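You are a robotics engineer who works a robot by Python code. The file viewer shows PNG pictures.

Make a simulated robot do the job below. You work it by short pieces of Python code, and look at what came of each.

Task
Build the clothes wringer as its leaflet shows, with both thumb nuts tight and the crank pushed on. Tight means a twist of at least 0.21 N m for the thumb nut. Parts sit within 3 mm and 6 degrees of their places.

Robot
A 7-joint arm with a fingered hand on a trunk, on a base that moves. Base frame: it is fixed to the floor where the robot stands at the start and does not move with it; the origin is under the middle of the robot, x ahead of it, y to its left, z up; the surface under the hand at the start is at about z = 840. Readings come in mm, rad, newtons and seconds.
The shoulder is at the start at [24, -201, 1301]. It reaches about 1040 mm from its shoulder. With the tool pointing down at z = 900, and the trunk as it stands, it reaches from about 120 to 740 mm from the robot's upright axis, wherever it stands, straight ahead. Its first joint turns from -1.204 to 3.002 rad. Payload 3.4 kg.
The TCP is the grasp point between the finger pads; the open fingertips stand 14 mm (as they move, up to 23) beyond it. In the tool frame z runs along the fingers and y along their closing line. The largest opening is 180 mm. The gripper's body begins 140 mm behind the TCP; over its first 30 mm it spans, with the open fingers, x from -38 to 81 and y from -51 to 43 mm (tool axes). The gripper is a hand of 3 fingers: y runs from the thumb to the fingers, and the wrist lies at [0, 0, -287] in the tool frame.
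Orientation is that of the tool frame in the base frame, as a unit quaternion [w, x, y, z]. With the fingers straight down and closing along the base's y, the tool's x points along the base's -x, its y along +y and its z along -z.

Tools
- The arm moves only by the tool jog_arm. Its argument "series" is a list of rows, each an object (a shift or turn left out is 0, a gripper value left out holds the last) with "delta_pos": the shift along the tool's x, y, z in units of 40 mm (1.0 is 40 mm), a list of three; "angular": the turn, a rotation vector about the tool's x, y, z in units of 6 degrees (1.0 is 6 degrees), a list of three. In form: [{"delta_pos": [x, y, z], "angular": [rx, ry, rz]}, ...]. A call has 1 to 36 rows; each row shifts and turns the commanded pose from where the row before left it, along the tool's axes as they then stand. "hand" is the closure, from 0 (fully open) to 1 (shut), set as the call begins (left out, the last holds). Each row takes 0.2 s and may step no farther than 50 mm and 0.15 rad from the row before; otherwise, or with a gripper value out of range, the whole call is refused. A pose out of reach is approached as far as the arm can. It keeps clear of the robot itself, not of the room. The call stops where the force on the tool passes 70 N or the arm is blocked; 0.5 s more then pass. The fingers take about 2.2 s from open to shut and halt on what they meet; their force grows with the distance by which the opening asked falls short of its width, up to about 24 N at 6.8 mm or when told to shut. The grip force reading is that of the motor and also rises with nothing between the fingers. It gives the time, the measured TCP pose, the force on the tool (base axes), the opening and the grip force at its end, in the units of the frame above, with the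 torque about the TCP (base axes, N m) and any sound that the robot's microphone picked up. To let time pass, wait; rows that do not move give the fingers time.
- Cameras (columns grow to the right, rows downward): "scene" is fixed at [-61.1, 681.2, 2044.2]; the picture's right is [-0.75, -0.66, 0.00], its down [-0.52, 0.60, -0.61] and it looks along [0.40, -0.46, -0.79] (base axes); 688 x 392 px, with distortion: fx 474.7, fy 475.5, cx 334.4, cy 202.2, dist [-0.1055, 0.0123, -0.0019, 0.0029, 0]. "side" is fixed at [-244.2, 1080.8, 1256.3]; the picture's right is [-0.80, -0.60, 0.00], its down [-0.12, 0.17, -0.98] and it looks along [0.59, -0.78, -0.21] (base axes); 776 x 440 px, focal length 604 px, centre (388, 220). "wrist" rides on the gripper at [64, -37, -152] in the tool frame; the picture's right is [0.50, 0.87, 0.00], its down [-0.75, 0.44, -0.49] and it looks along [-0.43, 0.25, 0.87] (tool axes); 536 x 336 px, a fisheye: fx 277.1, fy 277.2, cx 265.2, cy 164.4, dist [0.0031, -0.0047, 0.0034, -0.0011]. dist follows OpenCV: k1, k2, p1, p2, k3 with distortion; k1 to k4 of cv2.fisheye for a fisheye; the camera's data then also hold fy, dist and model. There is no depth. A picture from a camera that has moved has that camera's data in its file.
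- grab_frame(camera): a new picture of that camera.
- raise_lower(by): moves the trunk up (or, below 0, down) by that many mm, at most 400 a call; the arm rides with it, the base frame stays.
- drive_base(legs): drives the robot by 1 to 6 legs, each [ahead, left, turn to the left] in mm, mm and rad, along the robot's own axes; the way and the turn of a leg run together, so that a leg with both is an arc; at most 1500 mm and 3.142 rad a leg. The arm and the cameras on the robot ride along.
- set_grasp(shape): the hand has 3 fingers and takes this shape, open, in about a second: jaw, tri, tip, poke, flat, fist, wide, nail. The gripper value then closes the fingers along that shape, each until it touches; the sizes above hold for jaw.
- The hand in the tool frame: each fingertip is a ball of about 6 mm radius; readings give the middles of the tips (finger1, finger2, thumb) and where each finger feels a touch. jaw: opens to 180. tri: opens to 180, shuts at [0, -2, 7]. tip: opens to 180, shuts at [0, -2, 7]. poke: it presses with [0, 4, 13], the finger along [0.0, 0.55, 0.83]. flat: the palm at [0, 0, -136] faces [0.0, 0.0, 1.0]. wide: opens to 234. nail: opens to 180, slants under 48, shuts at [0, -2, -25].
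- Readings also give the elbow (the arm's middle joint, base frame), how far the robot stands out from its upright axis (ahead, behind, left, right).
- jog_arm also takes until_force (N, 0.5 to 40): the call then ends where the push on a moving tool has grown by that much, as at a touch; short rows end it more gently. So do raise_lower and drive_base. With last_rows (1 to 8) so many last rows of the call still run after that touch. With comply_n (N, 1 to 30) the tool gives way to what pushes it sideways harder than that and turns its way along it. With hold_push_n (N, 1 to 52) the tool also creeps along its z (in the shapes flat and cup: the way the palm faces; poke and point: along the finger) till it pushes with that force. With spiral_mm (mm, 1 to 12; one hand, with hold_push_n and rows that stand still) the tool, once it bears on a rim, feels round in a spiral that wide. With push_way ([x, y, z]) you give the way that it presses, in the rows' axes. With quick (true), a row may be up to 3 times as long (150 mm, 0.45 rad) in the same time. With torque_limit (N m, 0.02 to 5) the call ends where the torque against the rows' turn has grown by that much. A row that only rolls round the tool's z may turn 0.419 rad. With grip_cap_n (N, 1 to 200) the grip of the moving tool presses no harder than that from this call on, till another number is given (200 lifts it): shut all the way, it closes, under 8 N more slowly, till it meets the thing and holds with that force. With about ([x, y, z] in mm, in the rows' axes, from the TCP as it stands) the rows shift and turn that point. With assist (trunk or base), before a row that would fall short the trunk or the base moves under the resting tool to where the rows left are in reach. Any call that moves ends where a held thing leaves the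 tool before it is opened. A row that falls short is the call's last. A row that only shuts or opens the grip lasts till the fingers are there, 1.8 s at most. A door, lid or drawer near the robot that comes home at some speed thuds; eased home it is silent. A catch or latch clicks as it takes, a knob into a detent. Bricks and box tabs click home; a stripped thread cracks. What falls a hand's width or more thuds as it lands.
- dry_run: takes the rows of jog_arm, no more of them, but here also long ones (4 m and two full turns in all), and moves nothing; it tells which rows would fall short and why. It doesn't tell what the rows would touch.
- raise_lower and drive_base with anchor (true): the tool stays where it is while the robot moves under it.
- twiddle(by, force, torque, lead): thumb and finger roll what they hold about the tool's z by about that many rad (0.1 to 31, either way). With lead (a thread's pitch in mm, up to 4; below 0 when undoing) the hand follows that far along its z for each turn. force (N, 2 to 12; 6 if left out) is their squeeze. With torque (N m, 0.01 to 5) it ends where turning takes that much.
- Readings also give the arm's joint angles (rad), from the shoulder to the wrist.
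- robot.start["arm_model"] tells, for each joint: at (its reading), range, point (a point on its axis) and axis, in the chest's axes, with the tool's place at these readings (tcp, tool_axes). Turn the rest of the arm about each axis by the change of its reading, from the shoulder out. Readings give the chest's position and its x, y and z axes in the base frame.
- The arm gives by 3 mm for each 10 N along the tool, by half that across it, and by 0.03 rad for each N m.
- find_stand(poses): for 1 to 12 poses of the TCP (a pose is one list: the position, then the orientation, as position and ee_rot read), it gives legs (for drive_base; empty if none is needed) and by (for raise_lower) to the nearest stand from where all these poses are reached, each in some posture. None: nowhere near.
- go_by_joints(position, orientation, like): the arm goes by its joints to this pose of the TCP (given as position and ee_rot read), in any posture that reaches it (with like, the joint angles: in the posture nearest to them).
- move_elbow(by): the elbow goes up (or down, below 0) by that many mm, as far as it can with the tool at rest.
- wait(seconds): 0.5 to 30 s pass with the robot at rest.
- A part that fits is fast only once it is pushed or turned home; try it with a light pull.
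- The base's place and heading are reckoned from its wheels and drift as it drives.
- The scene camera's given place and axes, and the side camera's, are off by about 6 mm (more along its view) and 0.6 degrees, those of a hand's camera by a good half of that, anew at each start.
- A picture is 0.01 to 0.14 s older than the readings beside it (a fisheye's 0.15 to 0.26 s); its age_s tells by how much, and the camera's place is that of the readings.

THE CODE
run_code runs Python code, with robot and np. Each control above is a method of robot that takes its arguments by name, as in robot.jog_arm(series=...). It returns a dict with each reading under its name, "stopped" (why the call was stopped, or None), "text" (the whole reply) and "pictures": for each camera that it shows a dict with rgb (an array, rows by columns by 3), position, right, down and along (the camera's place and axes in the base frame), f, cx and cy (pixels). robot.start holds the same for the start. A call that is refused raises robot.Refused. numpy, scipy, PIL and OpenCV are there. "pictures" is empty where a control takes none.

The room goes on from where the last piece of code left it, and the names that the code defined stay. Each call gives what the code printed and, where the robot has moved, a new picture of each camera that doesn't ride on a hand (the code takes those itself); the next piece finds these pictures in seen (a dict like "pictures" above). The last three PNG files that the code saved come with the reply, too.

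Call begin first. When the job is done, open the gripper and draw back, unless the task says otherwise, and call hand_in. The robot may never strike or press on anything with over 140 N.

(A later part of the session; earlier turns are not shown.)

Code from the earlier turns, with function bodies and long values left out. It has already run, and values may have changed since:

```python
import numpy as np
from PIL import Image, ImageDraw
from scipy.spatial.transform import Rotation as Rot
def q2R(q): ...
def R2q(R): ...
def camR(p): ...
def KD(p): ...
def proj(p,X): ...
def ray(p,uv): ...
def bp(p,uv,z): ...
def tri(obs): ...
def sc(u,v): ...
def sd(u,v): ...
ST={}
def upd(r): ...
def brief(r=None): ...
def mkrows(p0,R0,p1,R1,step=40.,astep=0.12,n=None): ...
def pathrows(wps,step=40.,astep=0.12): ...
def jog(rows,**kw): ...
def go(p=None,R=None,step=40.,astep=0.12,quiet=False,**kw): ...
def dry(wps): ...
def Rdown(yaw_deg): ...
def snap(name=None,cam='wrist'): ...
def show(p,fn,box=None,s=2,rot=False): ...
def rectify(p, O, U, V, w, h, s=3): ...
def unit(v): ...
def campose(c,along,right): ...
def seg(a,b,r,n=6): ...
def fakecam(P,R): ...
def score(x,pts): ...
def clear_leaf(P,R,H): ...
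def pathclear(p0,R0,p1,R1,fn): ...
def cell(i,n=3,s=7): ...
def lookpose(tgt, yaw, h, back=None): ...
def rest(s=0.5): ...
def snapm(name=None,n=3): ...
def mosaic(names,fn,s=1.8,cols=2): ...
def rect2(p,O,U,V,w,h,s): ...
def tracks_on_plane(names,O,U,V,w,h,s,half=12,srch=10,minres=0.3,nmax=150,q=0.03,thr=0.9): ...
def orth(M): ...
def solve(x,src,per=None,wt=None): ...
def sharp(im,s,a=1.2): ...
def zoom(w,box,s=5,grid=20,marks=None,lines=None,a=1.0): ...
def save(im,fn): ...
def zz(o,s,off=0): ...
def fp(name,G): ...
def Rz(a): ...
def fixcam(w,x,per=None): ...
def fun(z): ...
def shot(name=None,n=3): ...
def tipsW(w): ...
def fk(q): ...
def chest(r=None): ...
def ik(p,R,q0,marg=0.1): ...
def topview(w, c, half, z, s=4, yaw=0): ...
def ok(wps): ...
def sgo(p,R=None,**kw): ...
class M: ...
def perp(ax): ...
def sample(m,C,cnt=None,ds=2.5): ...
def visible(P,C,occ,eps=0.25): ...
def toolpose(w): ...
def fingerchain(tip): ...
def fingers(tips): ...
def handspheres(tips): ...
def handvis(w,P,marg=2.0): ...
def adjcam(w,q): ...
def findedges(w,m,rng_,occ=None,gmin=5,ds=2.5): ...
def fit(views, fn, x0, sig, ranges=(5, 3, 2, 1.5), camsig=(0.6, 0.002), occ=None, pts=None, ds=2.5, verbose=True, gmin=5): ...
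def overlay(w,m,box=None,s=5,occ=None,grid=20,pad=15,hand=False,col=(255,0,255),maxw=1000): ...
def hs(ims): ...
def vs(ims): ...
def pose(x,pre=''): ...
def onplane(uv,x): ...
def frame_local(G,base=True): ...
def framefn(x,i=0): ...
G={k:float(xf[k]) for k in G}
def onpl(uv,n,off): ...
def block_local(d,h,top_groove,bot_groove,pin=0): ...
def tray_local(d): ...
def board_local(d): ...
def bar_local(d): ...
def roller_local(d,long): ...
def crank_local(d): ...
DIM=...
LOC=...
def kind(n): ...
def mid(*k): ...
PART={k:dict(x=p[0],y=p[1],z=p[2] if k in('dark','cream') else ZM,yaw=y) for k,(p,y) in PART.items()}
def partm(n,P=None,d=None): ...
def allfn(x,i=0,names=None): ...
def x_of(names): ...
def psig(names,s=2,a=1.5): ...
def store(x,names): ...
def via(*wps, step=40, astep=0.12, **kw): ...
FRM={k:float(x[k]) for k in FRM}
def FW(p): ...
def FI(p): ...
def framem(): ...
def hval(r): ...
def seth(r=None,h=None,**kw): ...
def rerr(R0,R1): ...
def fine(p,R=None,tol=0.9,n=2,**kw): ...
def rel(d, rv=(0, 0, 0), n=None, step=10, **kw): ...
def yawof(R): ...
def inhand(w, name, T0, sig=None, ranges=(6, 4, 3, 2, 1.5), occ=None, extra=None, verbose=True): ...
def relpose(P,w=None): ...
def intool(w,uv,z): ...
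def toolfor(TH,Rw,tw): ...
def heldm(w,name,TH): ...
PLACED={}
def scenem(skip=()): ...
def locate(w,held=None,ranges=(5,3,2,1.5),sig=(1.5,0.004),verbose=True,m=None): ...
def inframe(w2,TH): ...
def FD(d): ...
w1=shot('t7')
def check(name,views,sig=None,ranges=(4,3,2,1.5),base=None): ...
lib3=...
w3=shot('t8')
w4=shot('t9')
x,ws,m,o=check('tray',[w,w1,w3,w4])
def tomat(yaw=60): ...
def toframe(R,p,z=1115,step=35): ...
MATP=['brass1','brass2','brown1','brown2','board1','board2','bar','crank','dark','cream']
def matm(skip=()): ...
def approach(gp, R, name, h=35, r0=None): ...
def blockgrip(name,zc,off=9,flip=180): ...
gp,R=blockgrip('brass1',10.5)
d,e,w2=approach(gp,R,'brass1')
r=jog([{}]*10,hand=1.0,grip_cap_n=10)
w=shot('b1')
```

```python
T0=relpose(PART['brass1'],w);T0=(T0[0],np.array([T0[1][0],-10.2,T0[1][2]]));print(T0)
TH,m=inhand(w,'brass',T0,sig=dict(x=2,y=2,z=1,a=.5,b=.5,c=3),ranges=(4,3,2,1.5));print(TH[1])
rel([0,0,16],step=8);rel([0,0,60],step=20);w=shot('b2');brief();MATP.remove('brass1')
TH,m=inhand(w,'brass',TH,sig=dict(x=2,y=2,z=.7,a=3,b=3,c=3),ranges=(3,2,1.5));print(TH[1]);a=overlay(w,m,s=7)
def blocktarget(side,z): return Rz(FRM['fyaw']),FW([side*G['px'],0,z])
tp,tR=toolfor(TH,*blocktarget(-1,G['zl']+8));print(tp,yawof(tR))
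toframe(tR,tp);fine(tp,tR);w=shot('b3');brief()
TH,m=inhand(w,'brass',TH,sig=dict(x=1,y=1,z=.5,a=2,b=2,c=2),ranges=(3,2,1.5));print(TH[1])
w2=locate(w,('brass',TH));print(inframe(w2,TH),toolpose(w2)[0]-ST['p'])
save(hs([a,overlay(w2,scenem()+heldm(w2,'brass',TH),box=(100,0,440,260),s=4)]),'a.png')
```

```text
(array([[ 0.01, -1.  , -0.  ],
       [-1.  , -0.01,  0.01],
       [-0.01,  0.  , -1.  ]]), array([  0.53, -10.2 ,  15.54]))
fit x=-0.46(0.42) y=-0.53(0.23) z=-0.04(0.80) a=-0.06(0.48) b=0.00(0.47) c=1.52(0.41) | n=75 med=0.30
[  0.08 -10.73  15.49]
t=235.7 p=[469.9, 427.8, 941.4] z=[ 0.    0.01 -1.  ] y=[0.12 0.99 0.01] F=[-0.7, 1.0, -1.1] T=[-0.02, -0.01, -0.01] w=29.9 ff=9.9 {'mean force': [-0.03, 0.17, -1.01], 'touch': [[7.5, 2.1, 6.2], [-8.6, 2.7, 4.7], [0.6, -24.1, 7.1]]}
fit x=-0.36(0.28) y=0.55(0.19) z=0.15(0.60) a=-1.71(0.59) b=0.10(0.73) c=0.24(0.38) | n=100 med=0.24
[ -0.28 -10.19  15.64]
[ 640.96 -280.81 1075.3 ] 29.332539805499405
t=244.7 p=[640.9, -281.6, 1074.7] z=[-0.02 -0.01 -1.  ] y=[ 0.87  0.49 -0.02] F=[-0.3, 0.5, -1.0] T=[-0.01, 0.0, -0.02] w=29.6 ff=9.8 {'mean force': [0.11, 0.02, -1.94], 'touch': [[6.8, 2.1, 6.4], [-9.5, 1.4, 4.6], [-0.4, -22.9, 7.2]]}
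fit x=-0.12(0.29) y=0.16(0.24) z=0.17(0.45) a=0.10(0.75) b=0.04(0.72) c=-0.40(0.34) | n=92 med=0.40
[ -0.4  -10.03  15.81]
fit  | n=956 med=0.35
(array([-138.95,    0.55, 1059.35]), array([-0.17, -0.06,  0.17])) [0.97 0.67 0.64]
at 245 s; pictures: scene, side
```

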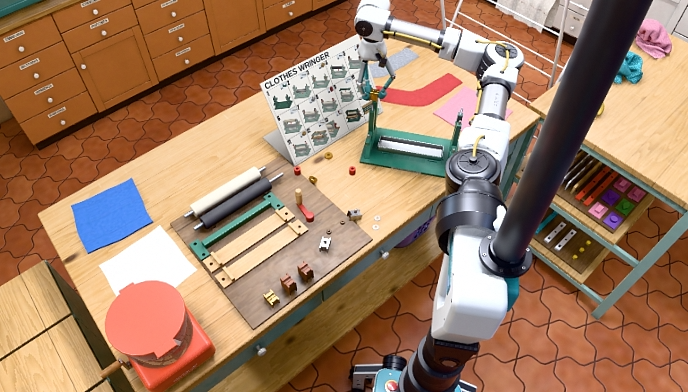

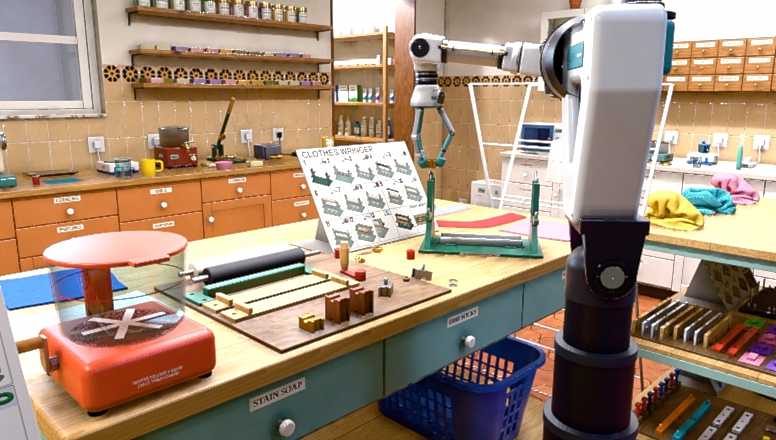

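View /workdir/runs/start0/a.png

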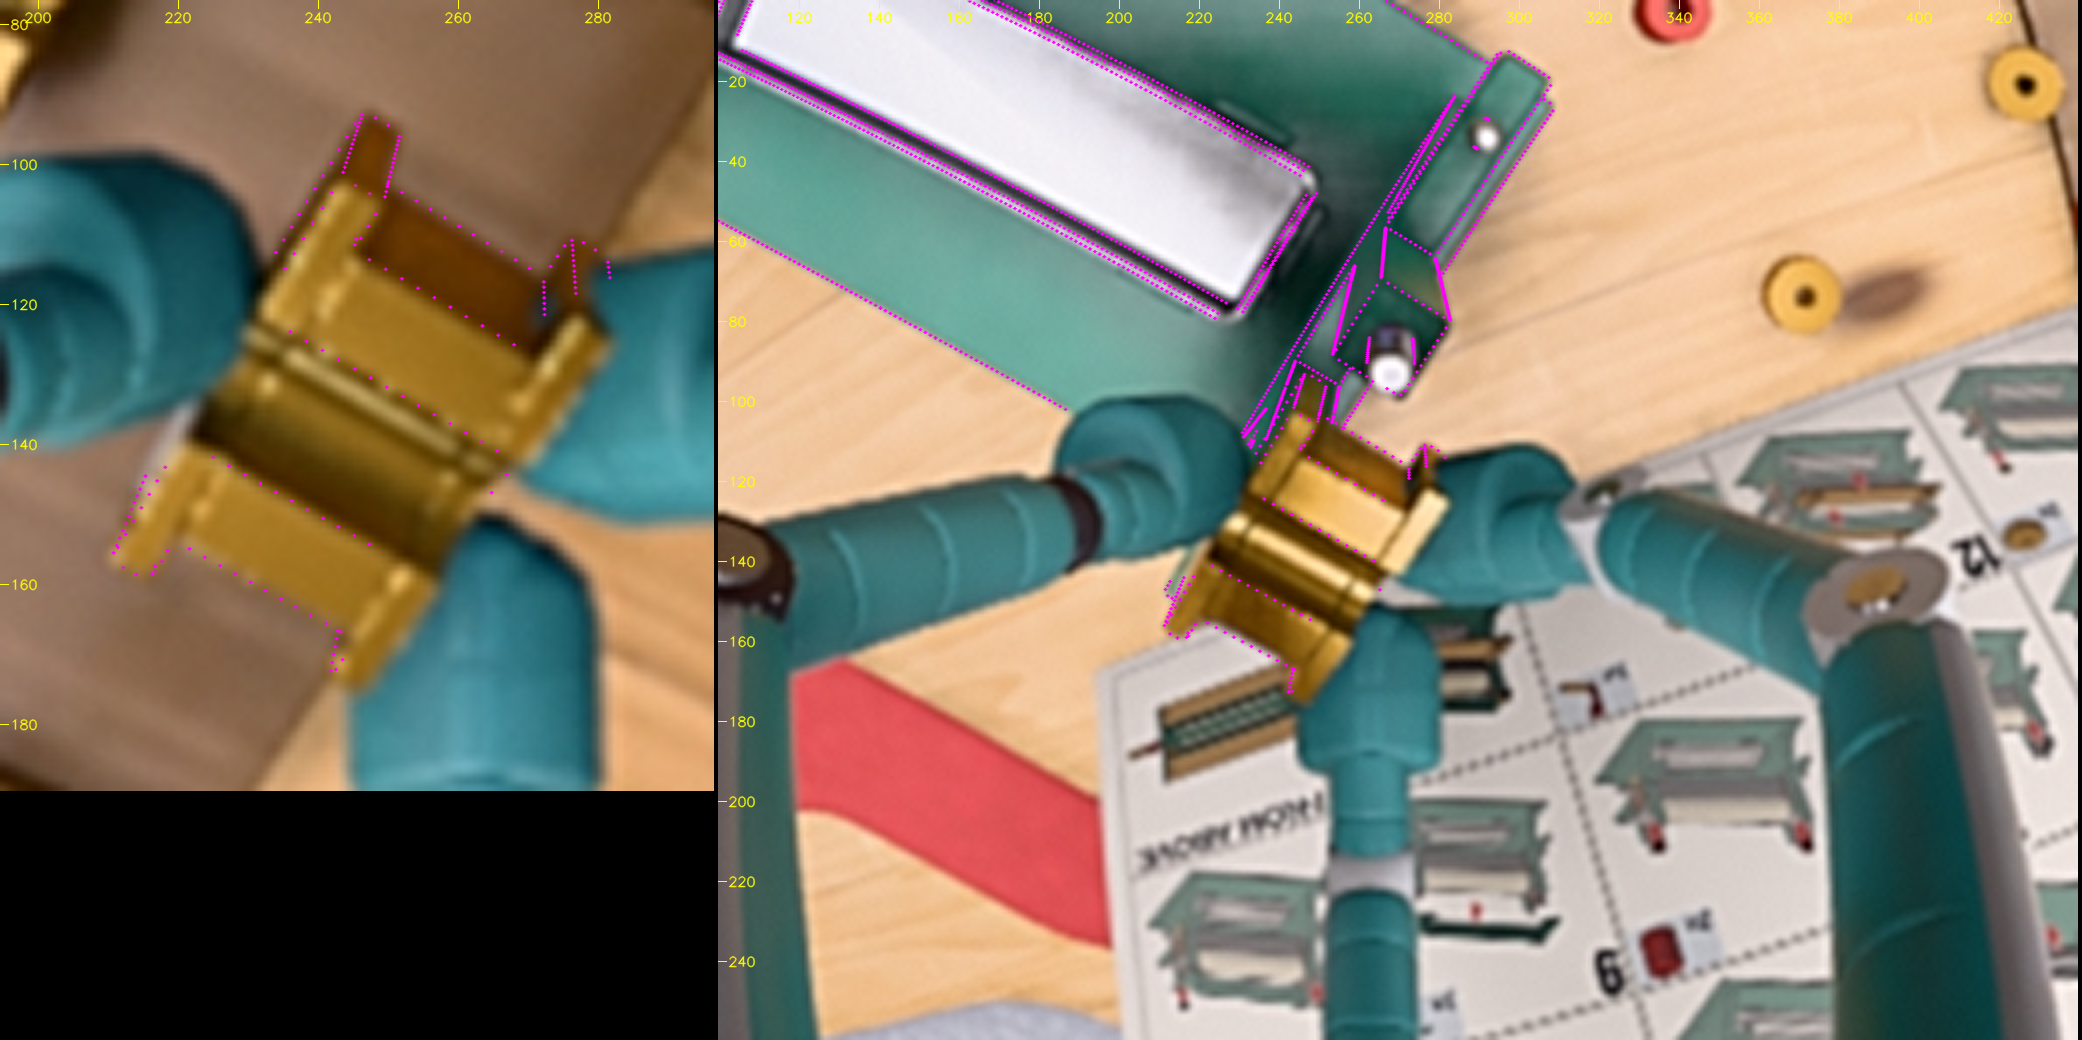

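```python
def save(im,fn):
    im=Image.fromarray(im);s=min(1,1900/max(im.size))
    if s<1: im=im.resize((int(im.width*s),int(im.height*s)),Image.LANCZOS)
    im.save(fn)
def measure(name,sig=None,refit=True,verbose=False):
    global TH
    w=shot('last')
    if refit: TH,_=inhand(w,name,TH,sig=sig or dict(x=.7,y=.7,z=.4,a=1.5,b=1.5,c=1.5),ranges=(3,2,1.5),verbose=verbose)
    w2=locate(w,(name,TH),verbose=verbose);t,rv=inframe(w2,TH);return t,rv,w2
def servo(name,tl,Rl=np.eye(3),tol=0.45,atol=0.6,n=4,sig=None,refit=True,ztol=1.5,rot=(1,1,1)):
    tl=np.array(tl,float)
    for i in range(n+1):
        t,rv,w2=measure(name,sig,refit)
        e=np.degrees(Rot.from_matrix(Rl@Rot.from_rotvec(np.radians(rv)).as_matrix().T).as_rotvec())*rot;d=tl-t
        print('  at',t,'turn left',e,'TH',TH[1],'F',ST['r'].get('mean force'))
        if (np.abs(d[:2]).max()<tol and abs(d[2])<ztol and np.abs(e).max()<atol) or i==n: break
        if np.abs(e).max()<atol: e=e*0
        ew=FD(np.radians(e));arm=ST['R']@TH[1]
        r=rel(FD(d)-np.cross(ew,arm),ew,step=10,until_force=3)
        if r['stopped']: brief();break
    return w2
def view(w2,name=None,box=(130,20,410,230),s=3.5):
    m=scenem()+(heldm(w2,name,TH) if name else M());return overlay(w2,m,box=box,s=s)
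w2=servo('brass',[-G['px'],0,G['zt']+4])
r=rel([0,0,-18],step=2,until_force=3);brief()
t,rv,w3=measure('brass');print(t,rv)
save(hs([view(w2,'brass',(180,60,340,200),5),view(w3,'brass',(180,60,340,200),5)]),'a.png')
```

```text
at [-139.04    0.68 1059.24] turn left [ 0.12  0.01 -0.12] TH [-0.48 -9.99 15.91] F [0.12, -0.33, -1.56]
  at [-136.81    0.01 1031.56] turn left [ 0.63 -0.08 -0.21] TH [ -0.37 -10.07  16.08] F [0.25, -0.15, -0.96]
  at [-138.27    0.01 1031.75] turn left [0.31 0.38 0.35] TH [ -0.33 -10.21  16.19] F [-0.3, 0.05, -1.81]
t=251.2 p=[640.6, -279.7, 1029.5] z=[-0.02 -0.03 -1.  ] y=[ 0.87  0.49 -0.03] F=[-0.5, 0.0, -2.2] T=[0.0, 0.0, -0.01] w=29.6 ff=9.9 {'touch': [[7.5, 2.2, 5.7], [-9.7, 1.6, 4.9], [0.4, -23.2, 7.6]], "joints allow a turn about the tool's z of": [2.967, -2.793]}
[-139.1    -0.53 1012.64] [-0.81 -0.54  0.21]
at 252 s; pictures: scene, side, a.png
```

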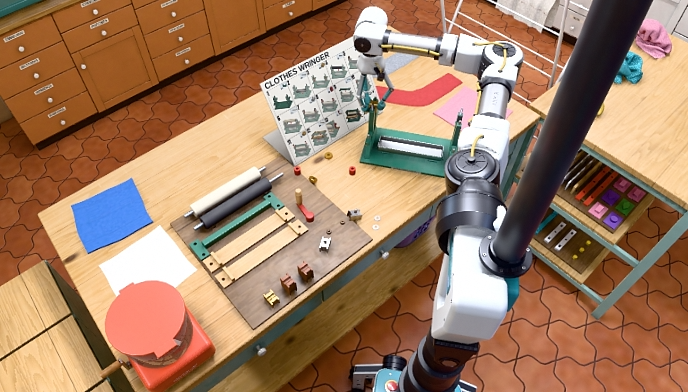

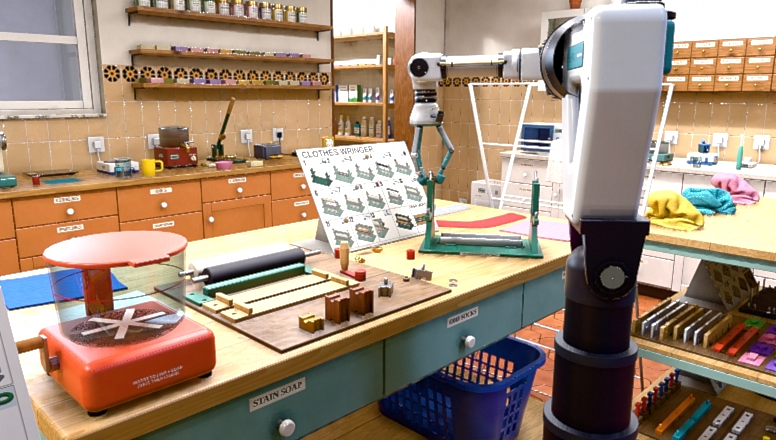

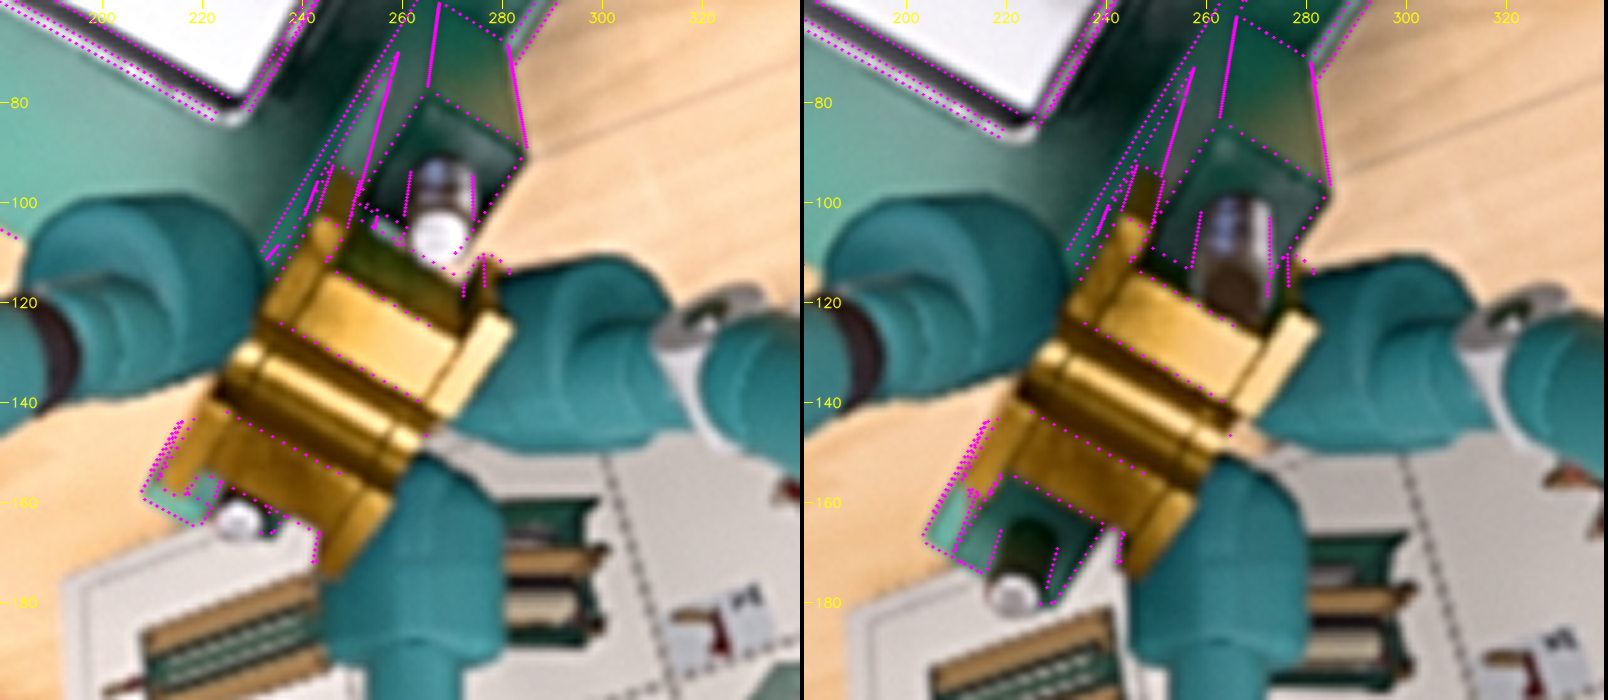

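```python
def slide(name,xy,zs,f=4,step=3):
    t,rv,w3=measure(name)
    for z in zs:
        d=np.array([xy[0]-t[0],xy[1]-t[1],z-t[2]]);d[:2]=np.clip(d[:2]*0.7,-1,1)
        r=rel(FD(d),step=step,until_force=f);s=r['stopped'];t,rv,w3=measure(name);print('  z',z,'->',t,rv,'F',ST['r']['mean force'],'STOP' if s else '')
        if s: break
    return w3
w3=slide('brass',(-G['px'],0),[990,960,935,918,911])
save(view(w3,'brass',(130,20,410,260),4),'a.png')
```

```text
z 990 -> [-138.19   -0.44  990.9 ] [-0.96  0.05  0.75] F [-0.07, 0.41, -1.28] 
  z 960 -> [-138.93    0.27  960.2 ] [-0.89 -0.15  0.45] F [0.08, 0.29, -1.68] 
  z 935 -> [-137.79   -0.85  934.77] [-0.82 -0.38  0.44] F [0.27, -0.23, -1.06] 
  z 918 -> [-138.35    0.28  918.93] [-0.82 -0.76  0.22] F [-0.11, 0.34, -1.42] 
  z 911 -> [-138.24    0.27  915.75] [-0.7  -0.69  0.5 ] F [-0.17, 0.57, -0.21] STOP
at 265 s; pictures: scene, side, a.png
```

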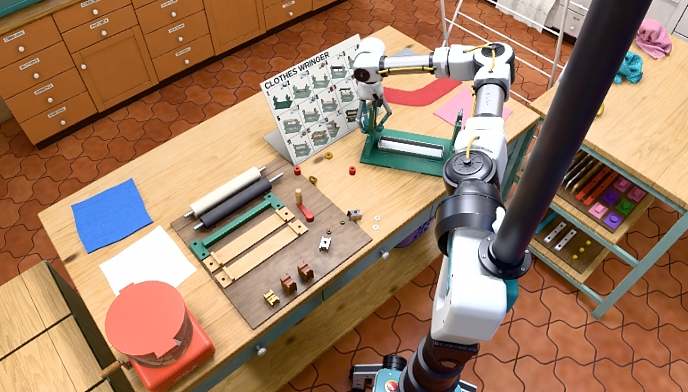

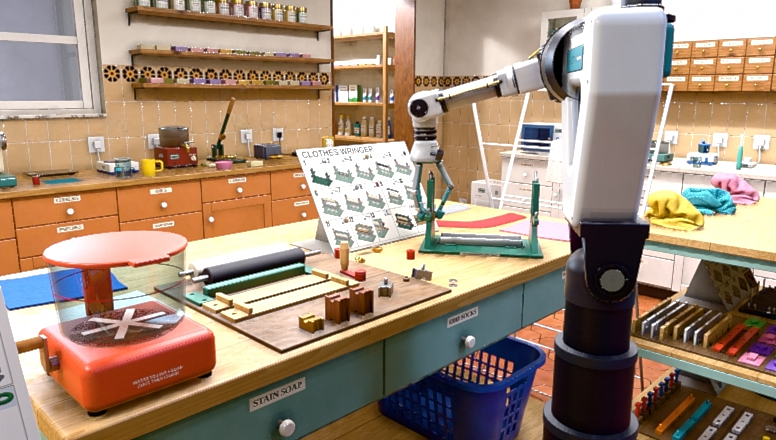

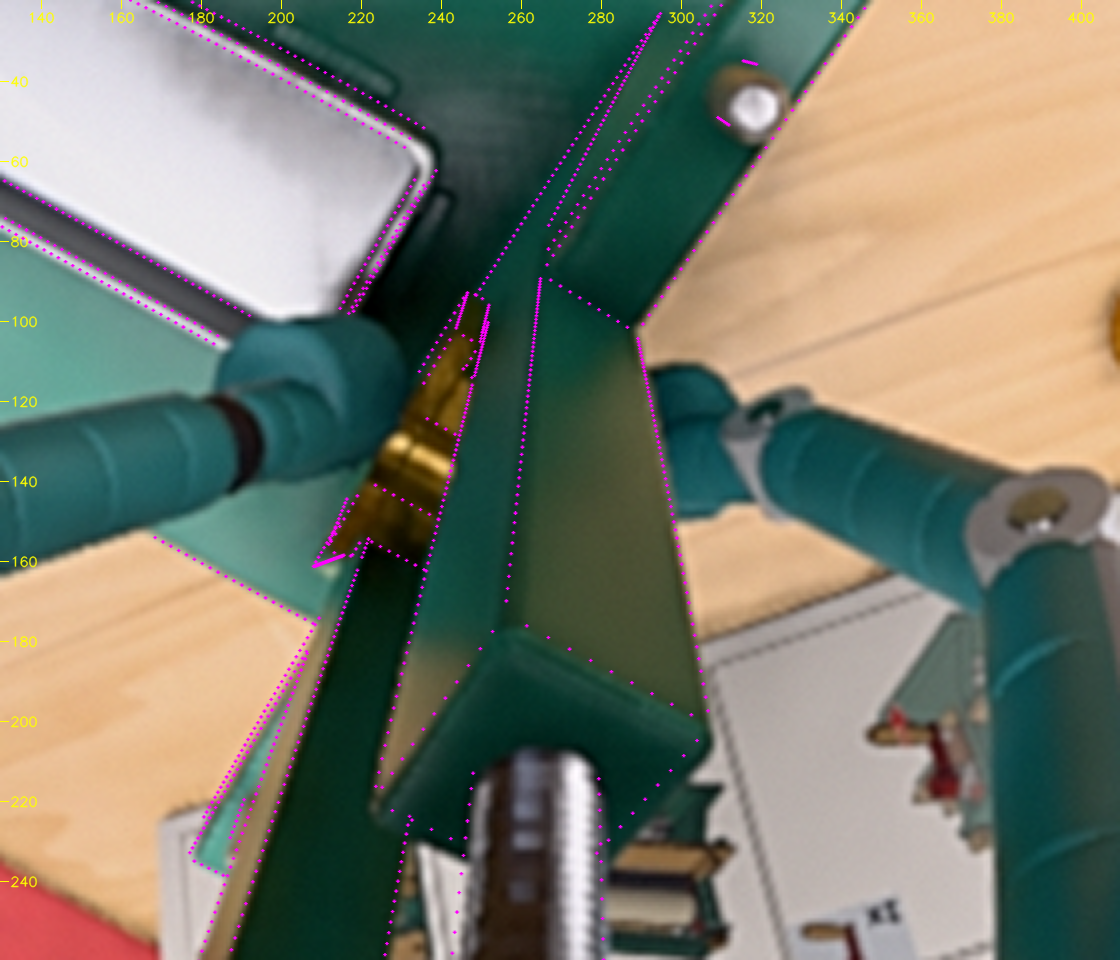

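```python
seth(33);brief()
r=rel([0,0,150],step=15,until_force=5) if False else rel([0,0,165],step=20);brief()
PLACED['brass1']=(np.eye(3),np.array([-G['px'],0,914.5]))
def pickblock(name,zc,off=9,flip=180,r0=31.5,cap=10,zsafe=990):
    global TH
    gp,R=blockgrip(name,zc,off,flip)
    via(([max(gp[0],500),gp[1],zsafe+20],R));seth(r0)
    d,e,w2=approach(gp,R,name)
    r=rel(d,e,step=8,until_force=3)
    if r['stopped']: brief();raise Exception('touch')
    r=jog([{}]*10,hand=1.0,grip_cap_n=cap);brief();print(r['fingertips'])
    w=shot('g');T0=relpose(PART[name],w);tc=r['touch'];T0=(T0[0],np.array([T0[1][0],(tc[0][1]+tc[1][1])/4+tc[2][1]/2,T0[1][2]]))
    TH,m=inhand(w,name,T0,sig=dict(x=2,y=2,z=1,a=.5,b=.5,c=3),ranges=(4,3,2,1.5))
    rel([0,0,16],step=8);rel([0,0,60],step=20);w=shot('g2');MATP.remove(name)
    TH,m=inhand(w,name,TH,sig=dict(x=2,y=2,z=.7,a=3,b=3,c=3),ranges=(3,2,1.5));print(TH[1],ST['r']['mean force']);return overlay(w,m,s=5)
tomat(82);a=pickblock('brass2',10.5)
tp,tR=toolfor(TH,*blocktarget(1,G['zl']+8));print(tp,yawof(tR))
toframe(tR,tp);fine(tp,tR)
w2=servo('brass',[G['px'],0,G['zt']+4])
save(hs([a,view(w2,'brass',(160,30,360,210),5)]),'a.png')
```

```text
t=266.7 p=[640.4, -281.7, 932.4] z=[-0.02 -0.03 -1.  ] y=[ 0.87  0.49 -0.03] F=[-0.2, -0.1, 0.5] T=[-0.03, -0.01, 0.01] w=55.2 ff=0.2 {'mean force': [-0.1, -0.07, 0.27]}
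t=269.0 p=[640.9, -280.8, 1095.0] z=[-0.02 -0.03 -1.  ] y=[ 0.87  0.49 -0.03] F=[0.6, 1.0, 0.5] T=[-0.02, -0.01, 0.02] w=54.8 ff=0.0 {"joints allow a turn about the tool's z of": [2.967, -2.793]}
fit  | n=1959 med=0.23
fit x=460.65(0.09) y=359.53(0.10) yaw=262.11(0.35) | n=185 med=0.30
way [  0.06   1.45 -35.55] turn [ 0.16 -0.17 -0.21]
t=285.0 p=[462.2, 367.2, 866.5] z=[-0. -0. -1.] y=[ 0.13  0.99 -0.  ] F=[-0.2, -0.3, -0.4] T=[-0.01, 0.0, 0.02] w=27.2 ff=9.7 {'mean force': [-0.03, 0.21, 0.01], 'touch': [[3.8, 1.9, 6.2], [-7.1, 2.5, 5.5], [-0.2, -24.1, 7.7]], "joints allow a turn about the tool's z of": [2.793, -3.491]}
[[3.9, 6.0, 6.3], [-8.7, 6.2, 4.7], [-0.8, -26.1, 6.6]]
fit x=-0.46(0.42) y=0.11(0.22) z=-0.19(0.77) a=-0.08(0.47) b=-0.03(0.47) c=1.19(0.39) | n=77 med=0.36
fit x=-0.16(0.27) y=-0.40(0.19) z=0.06(0.57) a=-0.69(0.63) b=0.25(0.67) c=1.16(0.36) | n=102 med=0.30
[ -1.78 -11.24  16.89] [0.12, 0.38, -1.4]
[ 395.08 -404.32 1076.61] 29.789447277727312
  at [ 137.53    0.24 1057.91] turn left [ 0.38 -0.3   0.86] TH [ -2.06 -11.16  16.98] F [0.36, -0.41, -1.86]
  at [ 138.1    -1.31 1031.84] turn left [0.01 0.1  0.66] TH [ -2.18 -11.1   17.  ] F [0.46, 0.03, -2.0]
  at [ 137.82    0.1  1031.69] turn left [ 0.09  0.03 -0.73] TH [ -2.15 -11.07  17.04] F [-0.07, -0.2, -1.68]
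  at [ 137.97    0.68 1030.82] turn left [-0.16 -0.1   0.34] TH [ -2.2  -11.08  17.09] F [-0.06, -0.34, -1.57]
  at [ 138.35   -0.37 1032.32] turn left [-0.15 -0.02  0.47] TH [ -2.18 -11.12  17.12] F [0.07, 0.09, -1.08]
at 304 s; pictures: scene, side, a.png
```

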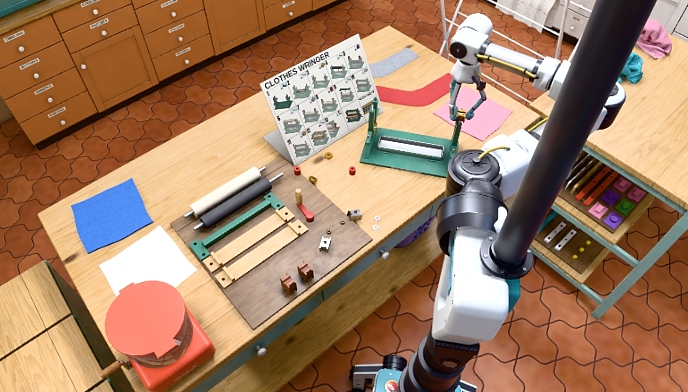

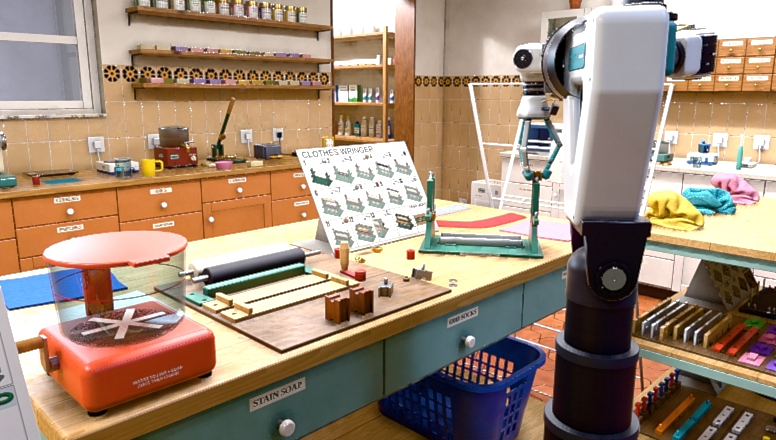

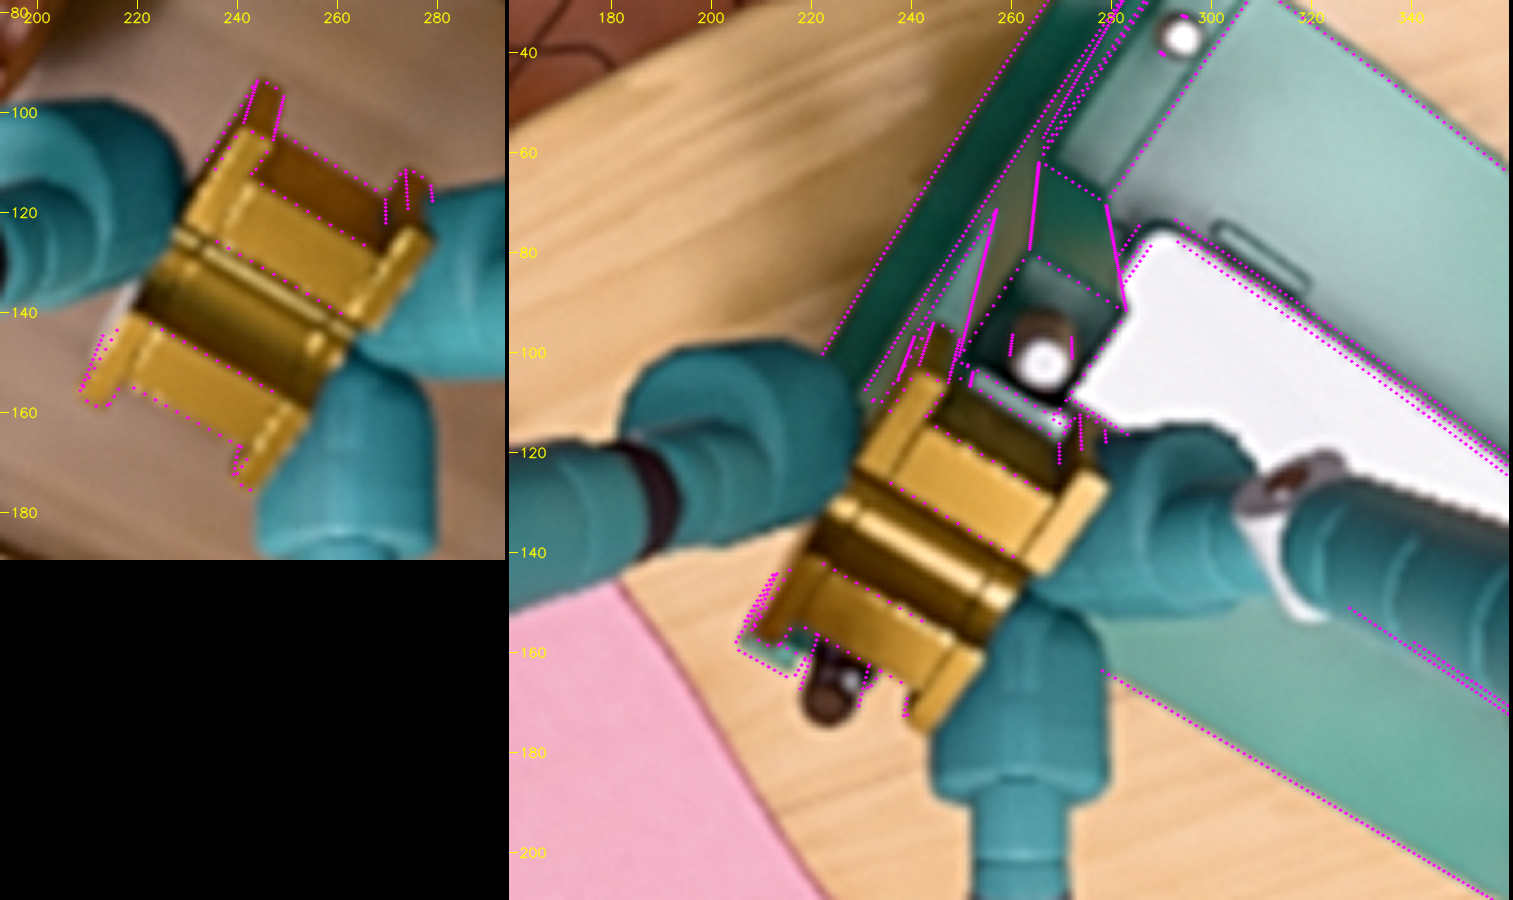

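```python
w3=slide('brass',(G['px'],0),[1014,990,960,935,918,911],step=2.5)
save(view(w3,'brass',(130,20,410,260),3),'a.png')
```

```text
z 1014 -> [ 137.57    0.68 1013.28] [ 0.24 -0.13 -0.1 ] F [0.03, -0.06, -1.81] 
  z 990 -> [138.67  -0.74 990.71] [0.04 0.25 0.41] F [0.97, -0.38, -0.89] 
  z 960 -> [138.61  -0.56 960.13] [ 0.06 -0.24  0.97] F [0.34, -0.2, -1.46] 
  z 935 -> [137.8   -0.07 934.78] [-0.11 -0.85  0.4 ] F [0.05, 0.13, -1.72] 
  z 918 -> [138.5   -0.75 917.69] [-0.21 -1.4  -0.49] F [0.3, 0.33, -1.58] 
  z 911 -> [138.66   0.34 914.66] [-0.26 -1.35 -0.38] F [-0.2, 0.15, -0.56] STOP
at 321 s; pictures: scene, side, a.png
```

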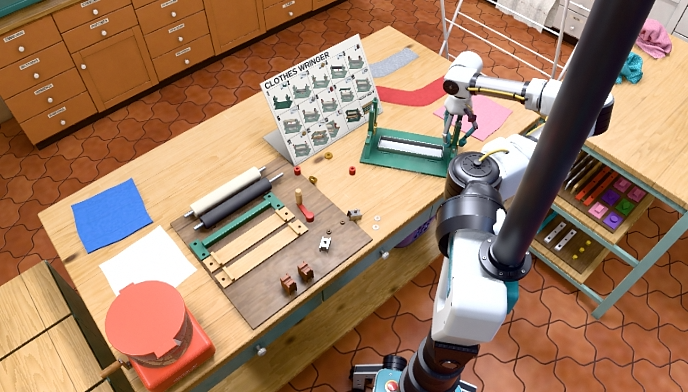

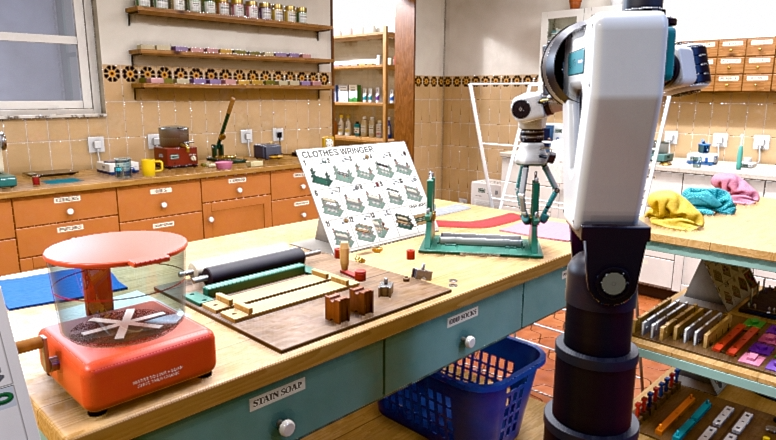

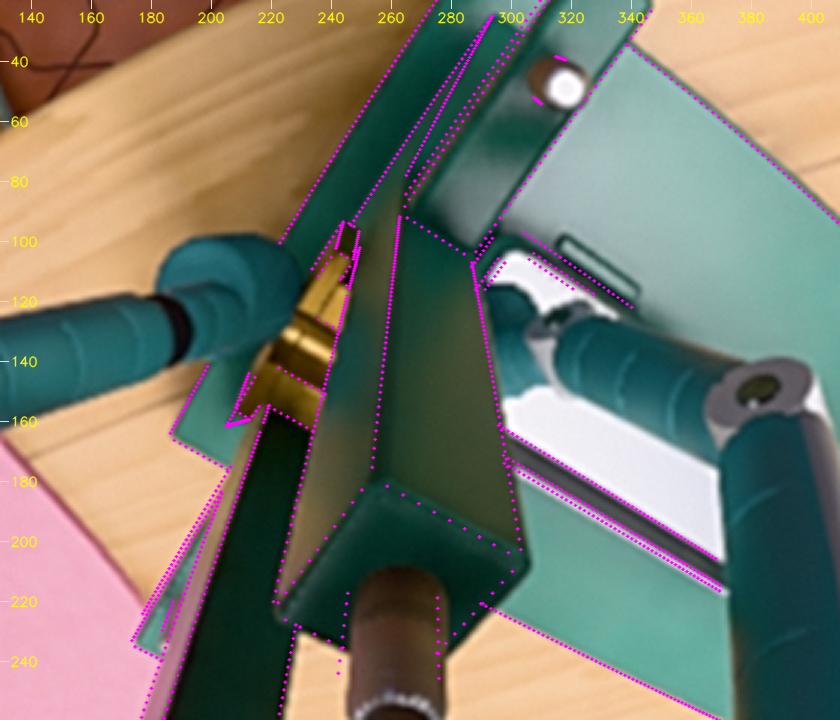

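```python
seth(33);rel([0,0,165],step=20)
PLACED['brass2']=(np.eye(3),np.array([G['px'],0,914.5]))
sgo(FW([0,-40,1100]),Rdown(-3));seth(h=0);sgo(FW([0,-30,1030]),Rdown(-3));w=shot('c1');w2=locate(w);a=view(w2,None,(80,40,450,220),4)
sgo(FW([0,-30,1100]),Rdown(-3))
tomat(-7.7)
P=PART['dark'];R=Rdown(P['yaw']+90);gp=np.array([P['x'],P['y'],P['z']+1])+R[:,1]*9.9+Rz(P['yaw'])@[2,0,0]
via(([gp[0]-40,gp[1],1000],R));seth(40)
d,e,w2=approach(gp,R,'dark',h=55)
save(vs([a,overlay(w2,matm(),box=(80,0,450,280),s=3)]),'a.png')
```

```text
fit  | n=1610 med=0.34
fit  | n=1178 med=0.23
fit x=778.32(0.06) y=205.54(0.19) yaw=262.17(0.04) | n=340 med=0.21
way [  1.31   1.5  -55.44] turn [-0.02 -0.17 -0.22]
at 345 s; pictures: scene, side, a.png
```

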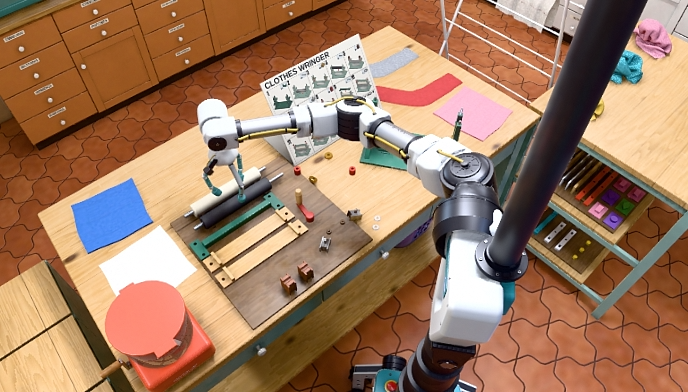

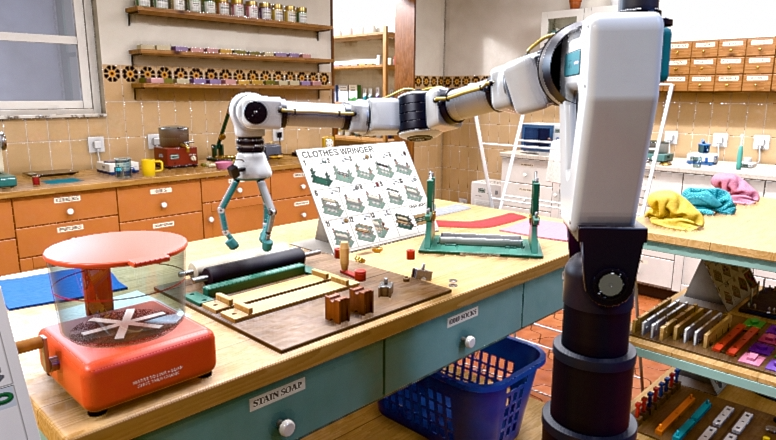

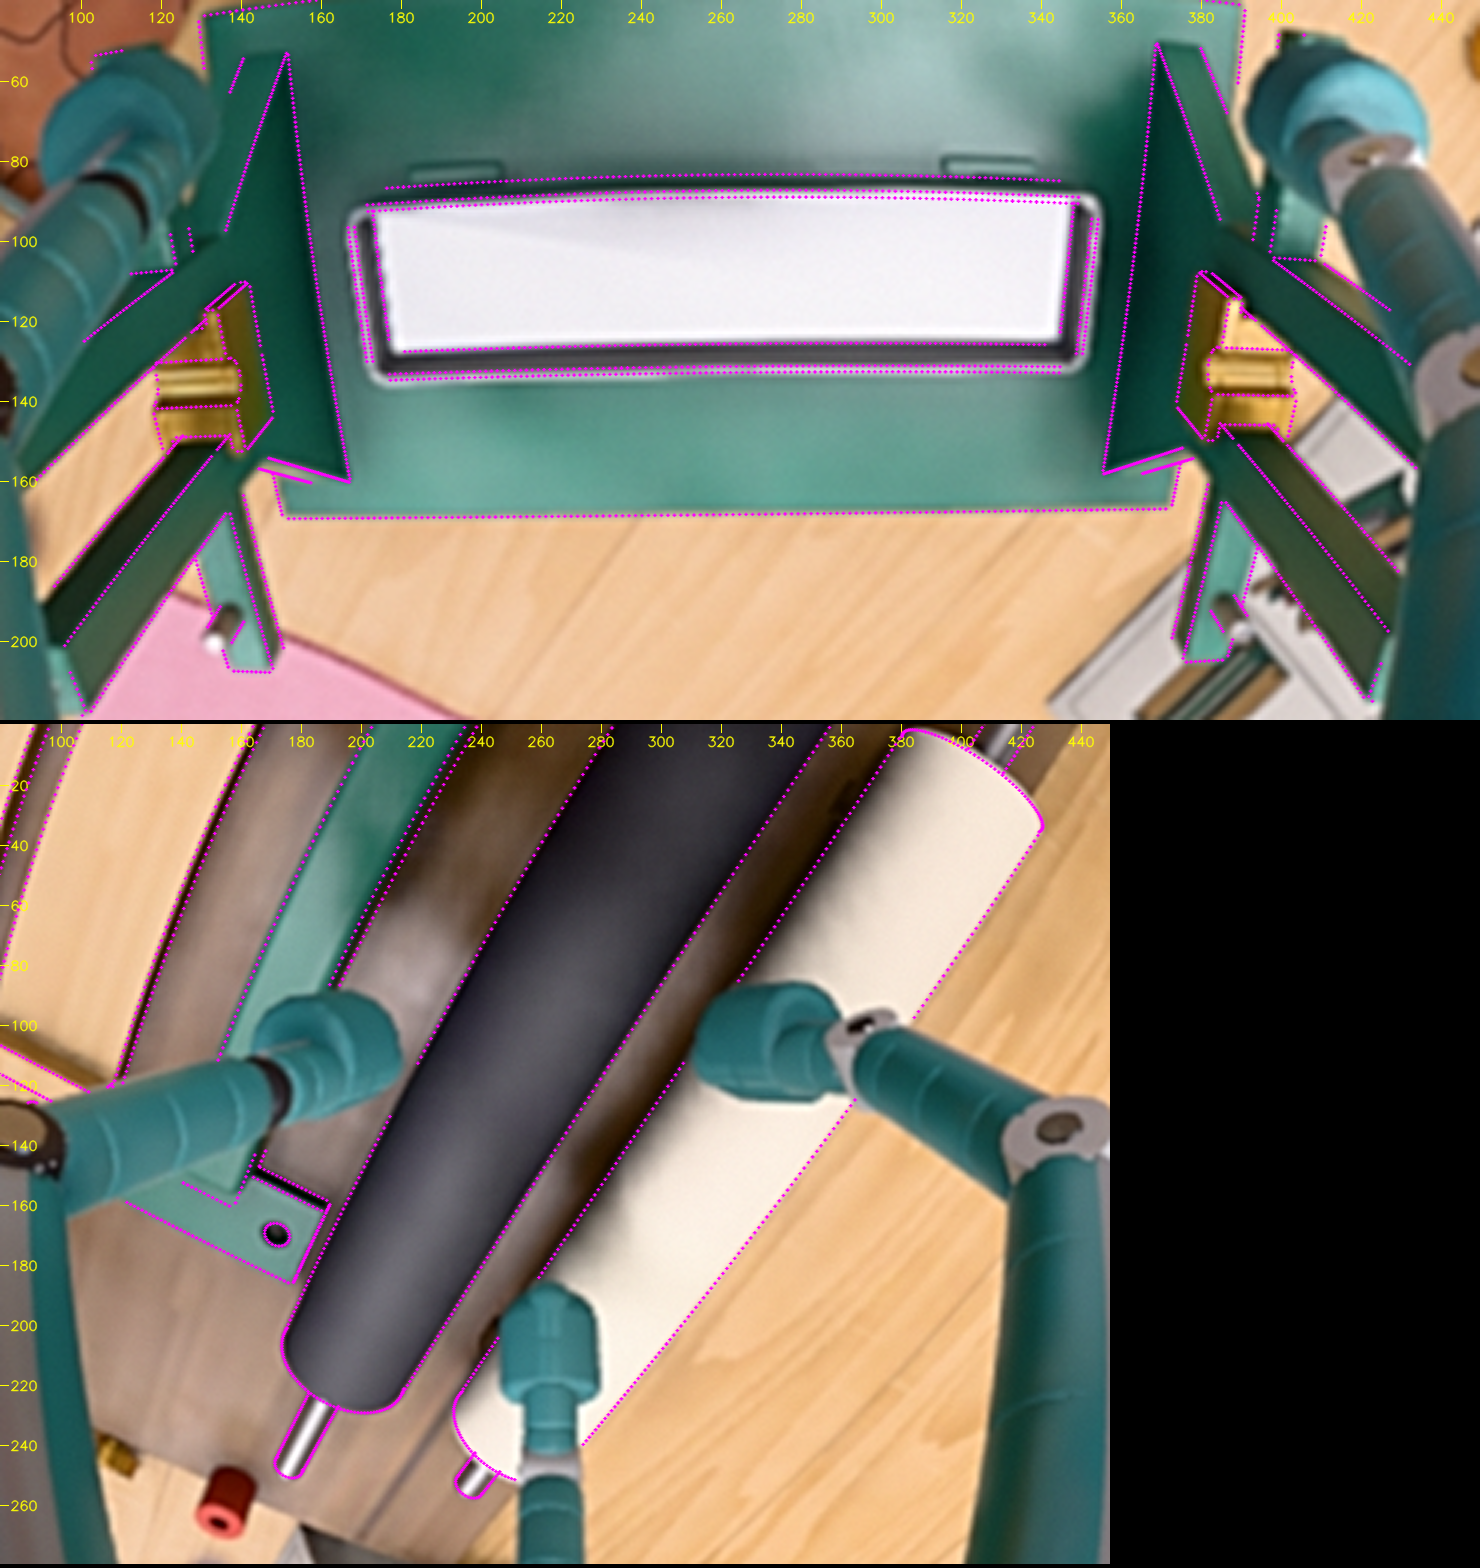

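```python
rel(d*[1,1,0]+[0,0,-25],e,step=10)
r=rel([0,0,d[2]+25],step=3,until_force=3);brief()
if not r['stopped']:
    r=jog([{}]*12,hand=hval(20),grip_cap_n=20);brief();print(r['fingertips'])
    w=shot('g');rel([0,0,15],step=5);rest();brief();print(ST['r']['fingertips']);w1=shot('g2')
    save(hs([zoom(w,(130,0,400,290),3),zoom(w1,(130,0,400,290),3)]),'a.png')
```

```text
t=349.2 p=[787.8, 201.7, 874.0] z=[ 0. -0. -1.] y=[ 0.99 -0.14  0.  ] F=[-1.1, 0.8, 0.7] T=[0.04, -0.03, 0.09] w=67.6 ff=0.0 STOP:stopped in row 11: the force on the tool changed by as much as was asked; the commanded pose now lies on the row's line, as far along as the tool got {'touch': [[43.1, 30.4, -4.4], None, None], "joints allow a turn about the tool's z of": [1.92, -4.014], 'stopped in row 11': "the force on the tool changed by as much as was asked; the commanded pose now lies on the row's line, as far along as the tool got"}
at 349 s; pictures: scene, side
```

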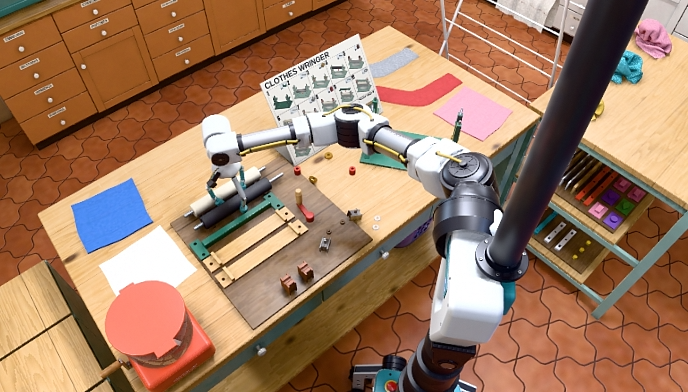

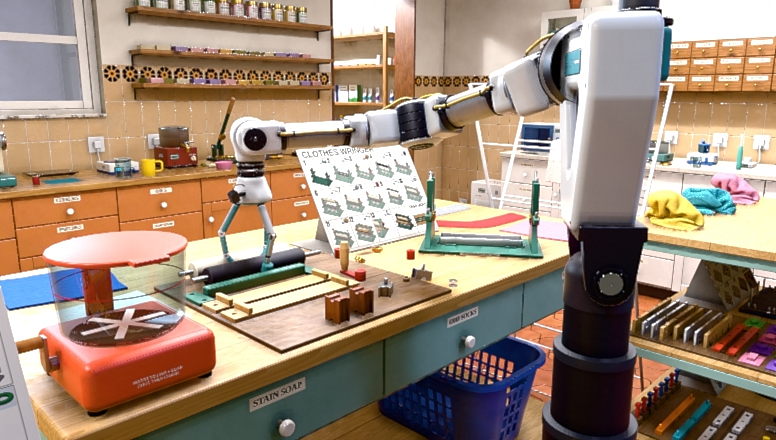

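```python
r=jog([{}]*12,hand=hval(20),grip_cap_n=20);brief();print(r['fingertips'])
w=shot('g');rel([0,0,15],step=5);rest();brief();print(ST['r']['fingertips']);w1=shot('g2')
save(hs([zoom(w,(130,0,400,290),3),zoom(w1,(130,0,400,290),3)]),'a.png')
```

```text
t=353.4 p=[788.1, 201.7, 873.7] z=[ 0. -0. -1.] y=[ 0.99 -0.14  0.  ] F=[-0.1, -0.1, -0.1] T=[-0.07, -0.07, 0.01] w=46.2 ff=20.6 {'mean force': [-0.25, -0.04, -0.26], 'touch': [[11.1, 11.0, 4.7], [-11.9, 11.2, 3.4], [-0.1, -31.0, 5.8]], "joints allow a turn about the tool's z of": [1.92, -4.014]}
[[11.8, 16.4, 4.4], [-12.7, 14.7, 3.9], [0.0, -34.4, 6.9]]
t=356.4 p=[787.2, 200.0, 889.2] z=[ 0. -0. -1.] y=[ 0.99 -0.14  0.  ] F=[0.7, -0.8, -7.8] T=[-0.05, -0.07, 0.01] w=45.9 ff=20.3 {'mean force': [0.01, -0.32, -6.37], 'touch': [[10.5, 10.2, 4.5], [-11.0, 11.4, 4.4], [-0.1, -30.7, 5.5]]}
[[11.8, 16.4, 4.4], [-10.4, 14.3, 4.1], [0.0, -34.4, 6.9]]
at 357 s; pictures: scene, side, a.png
```

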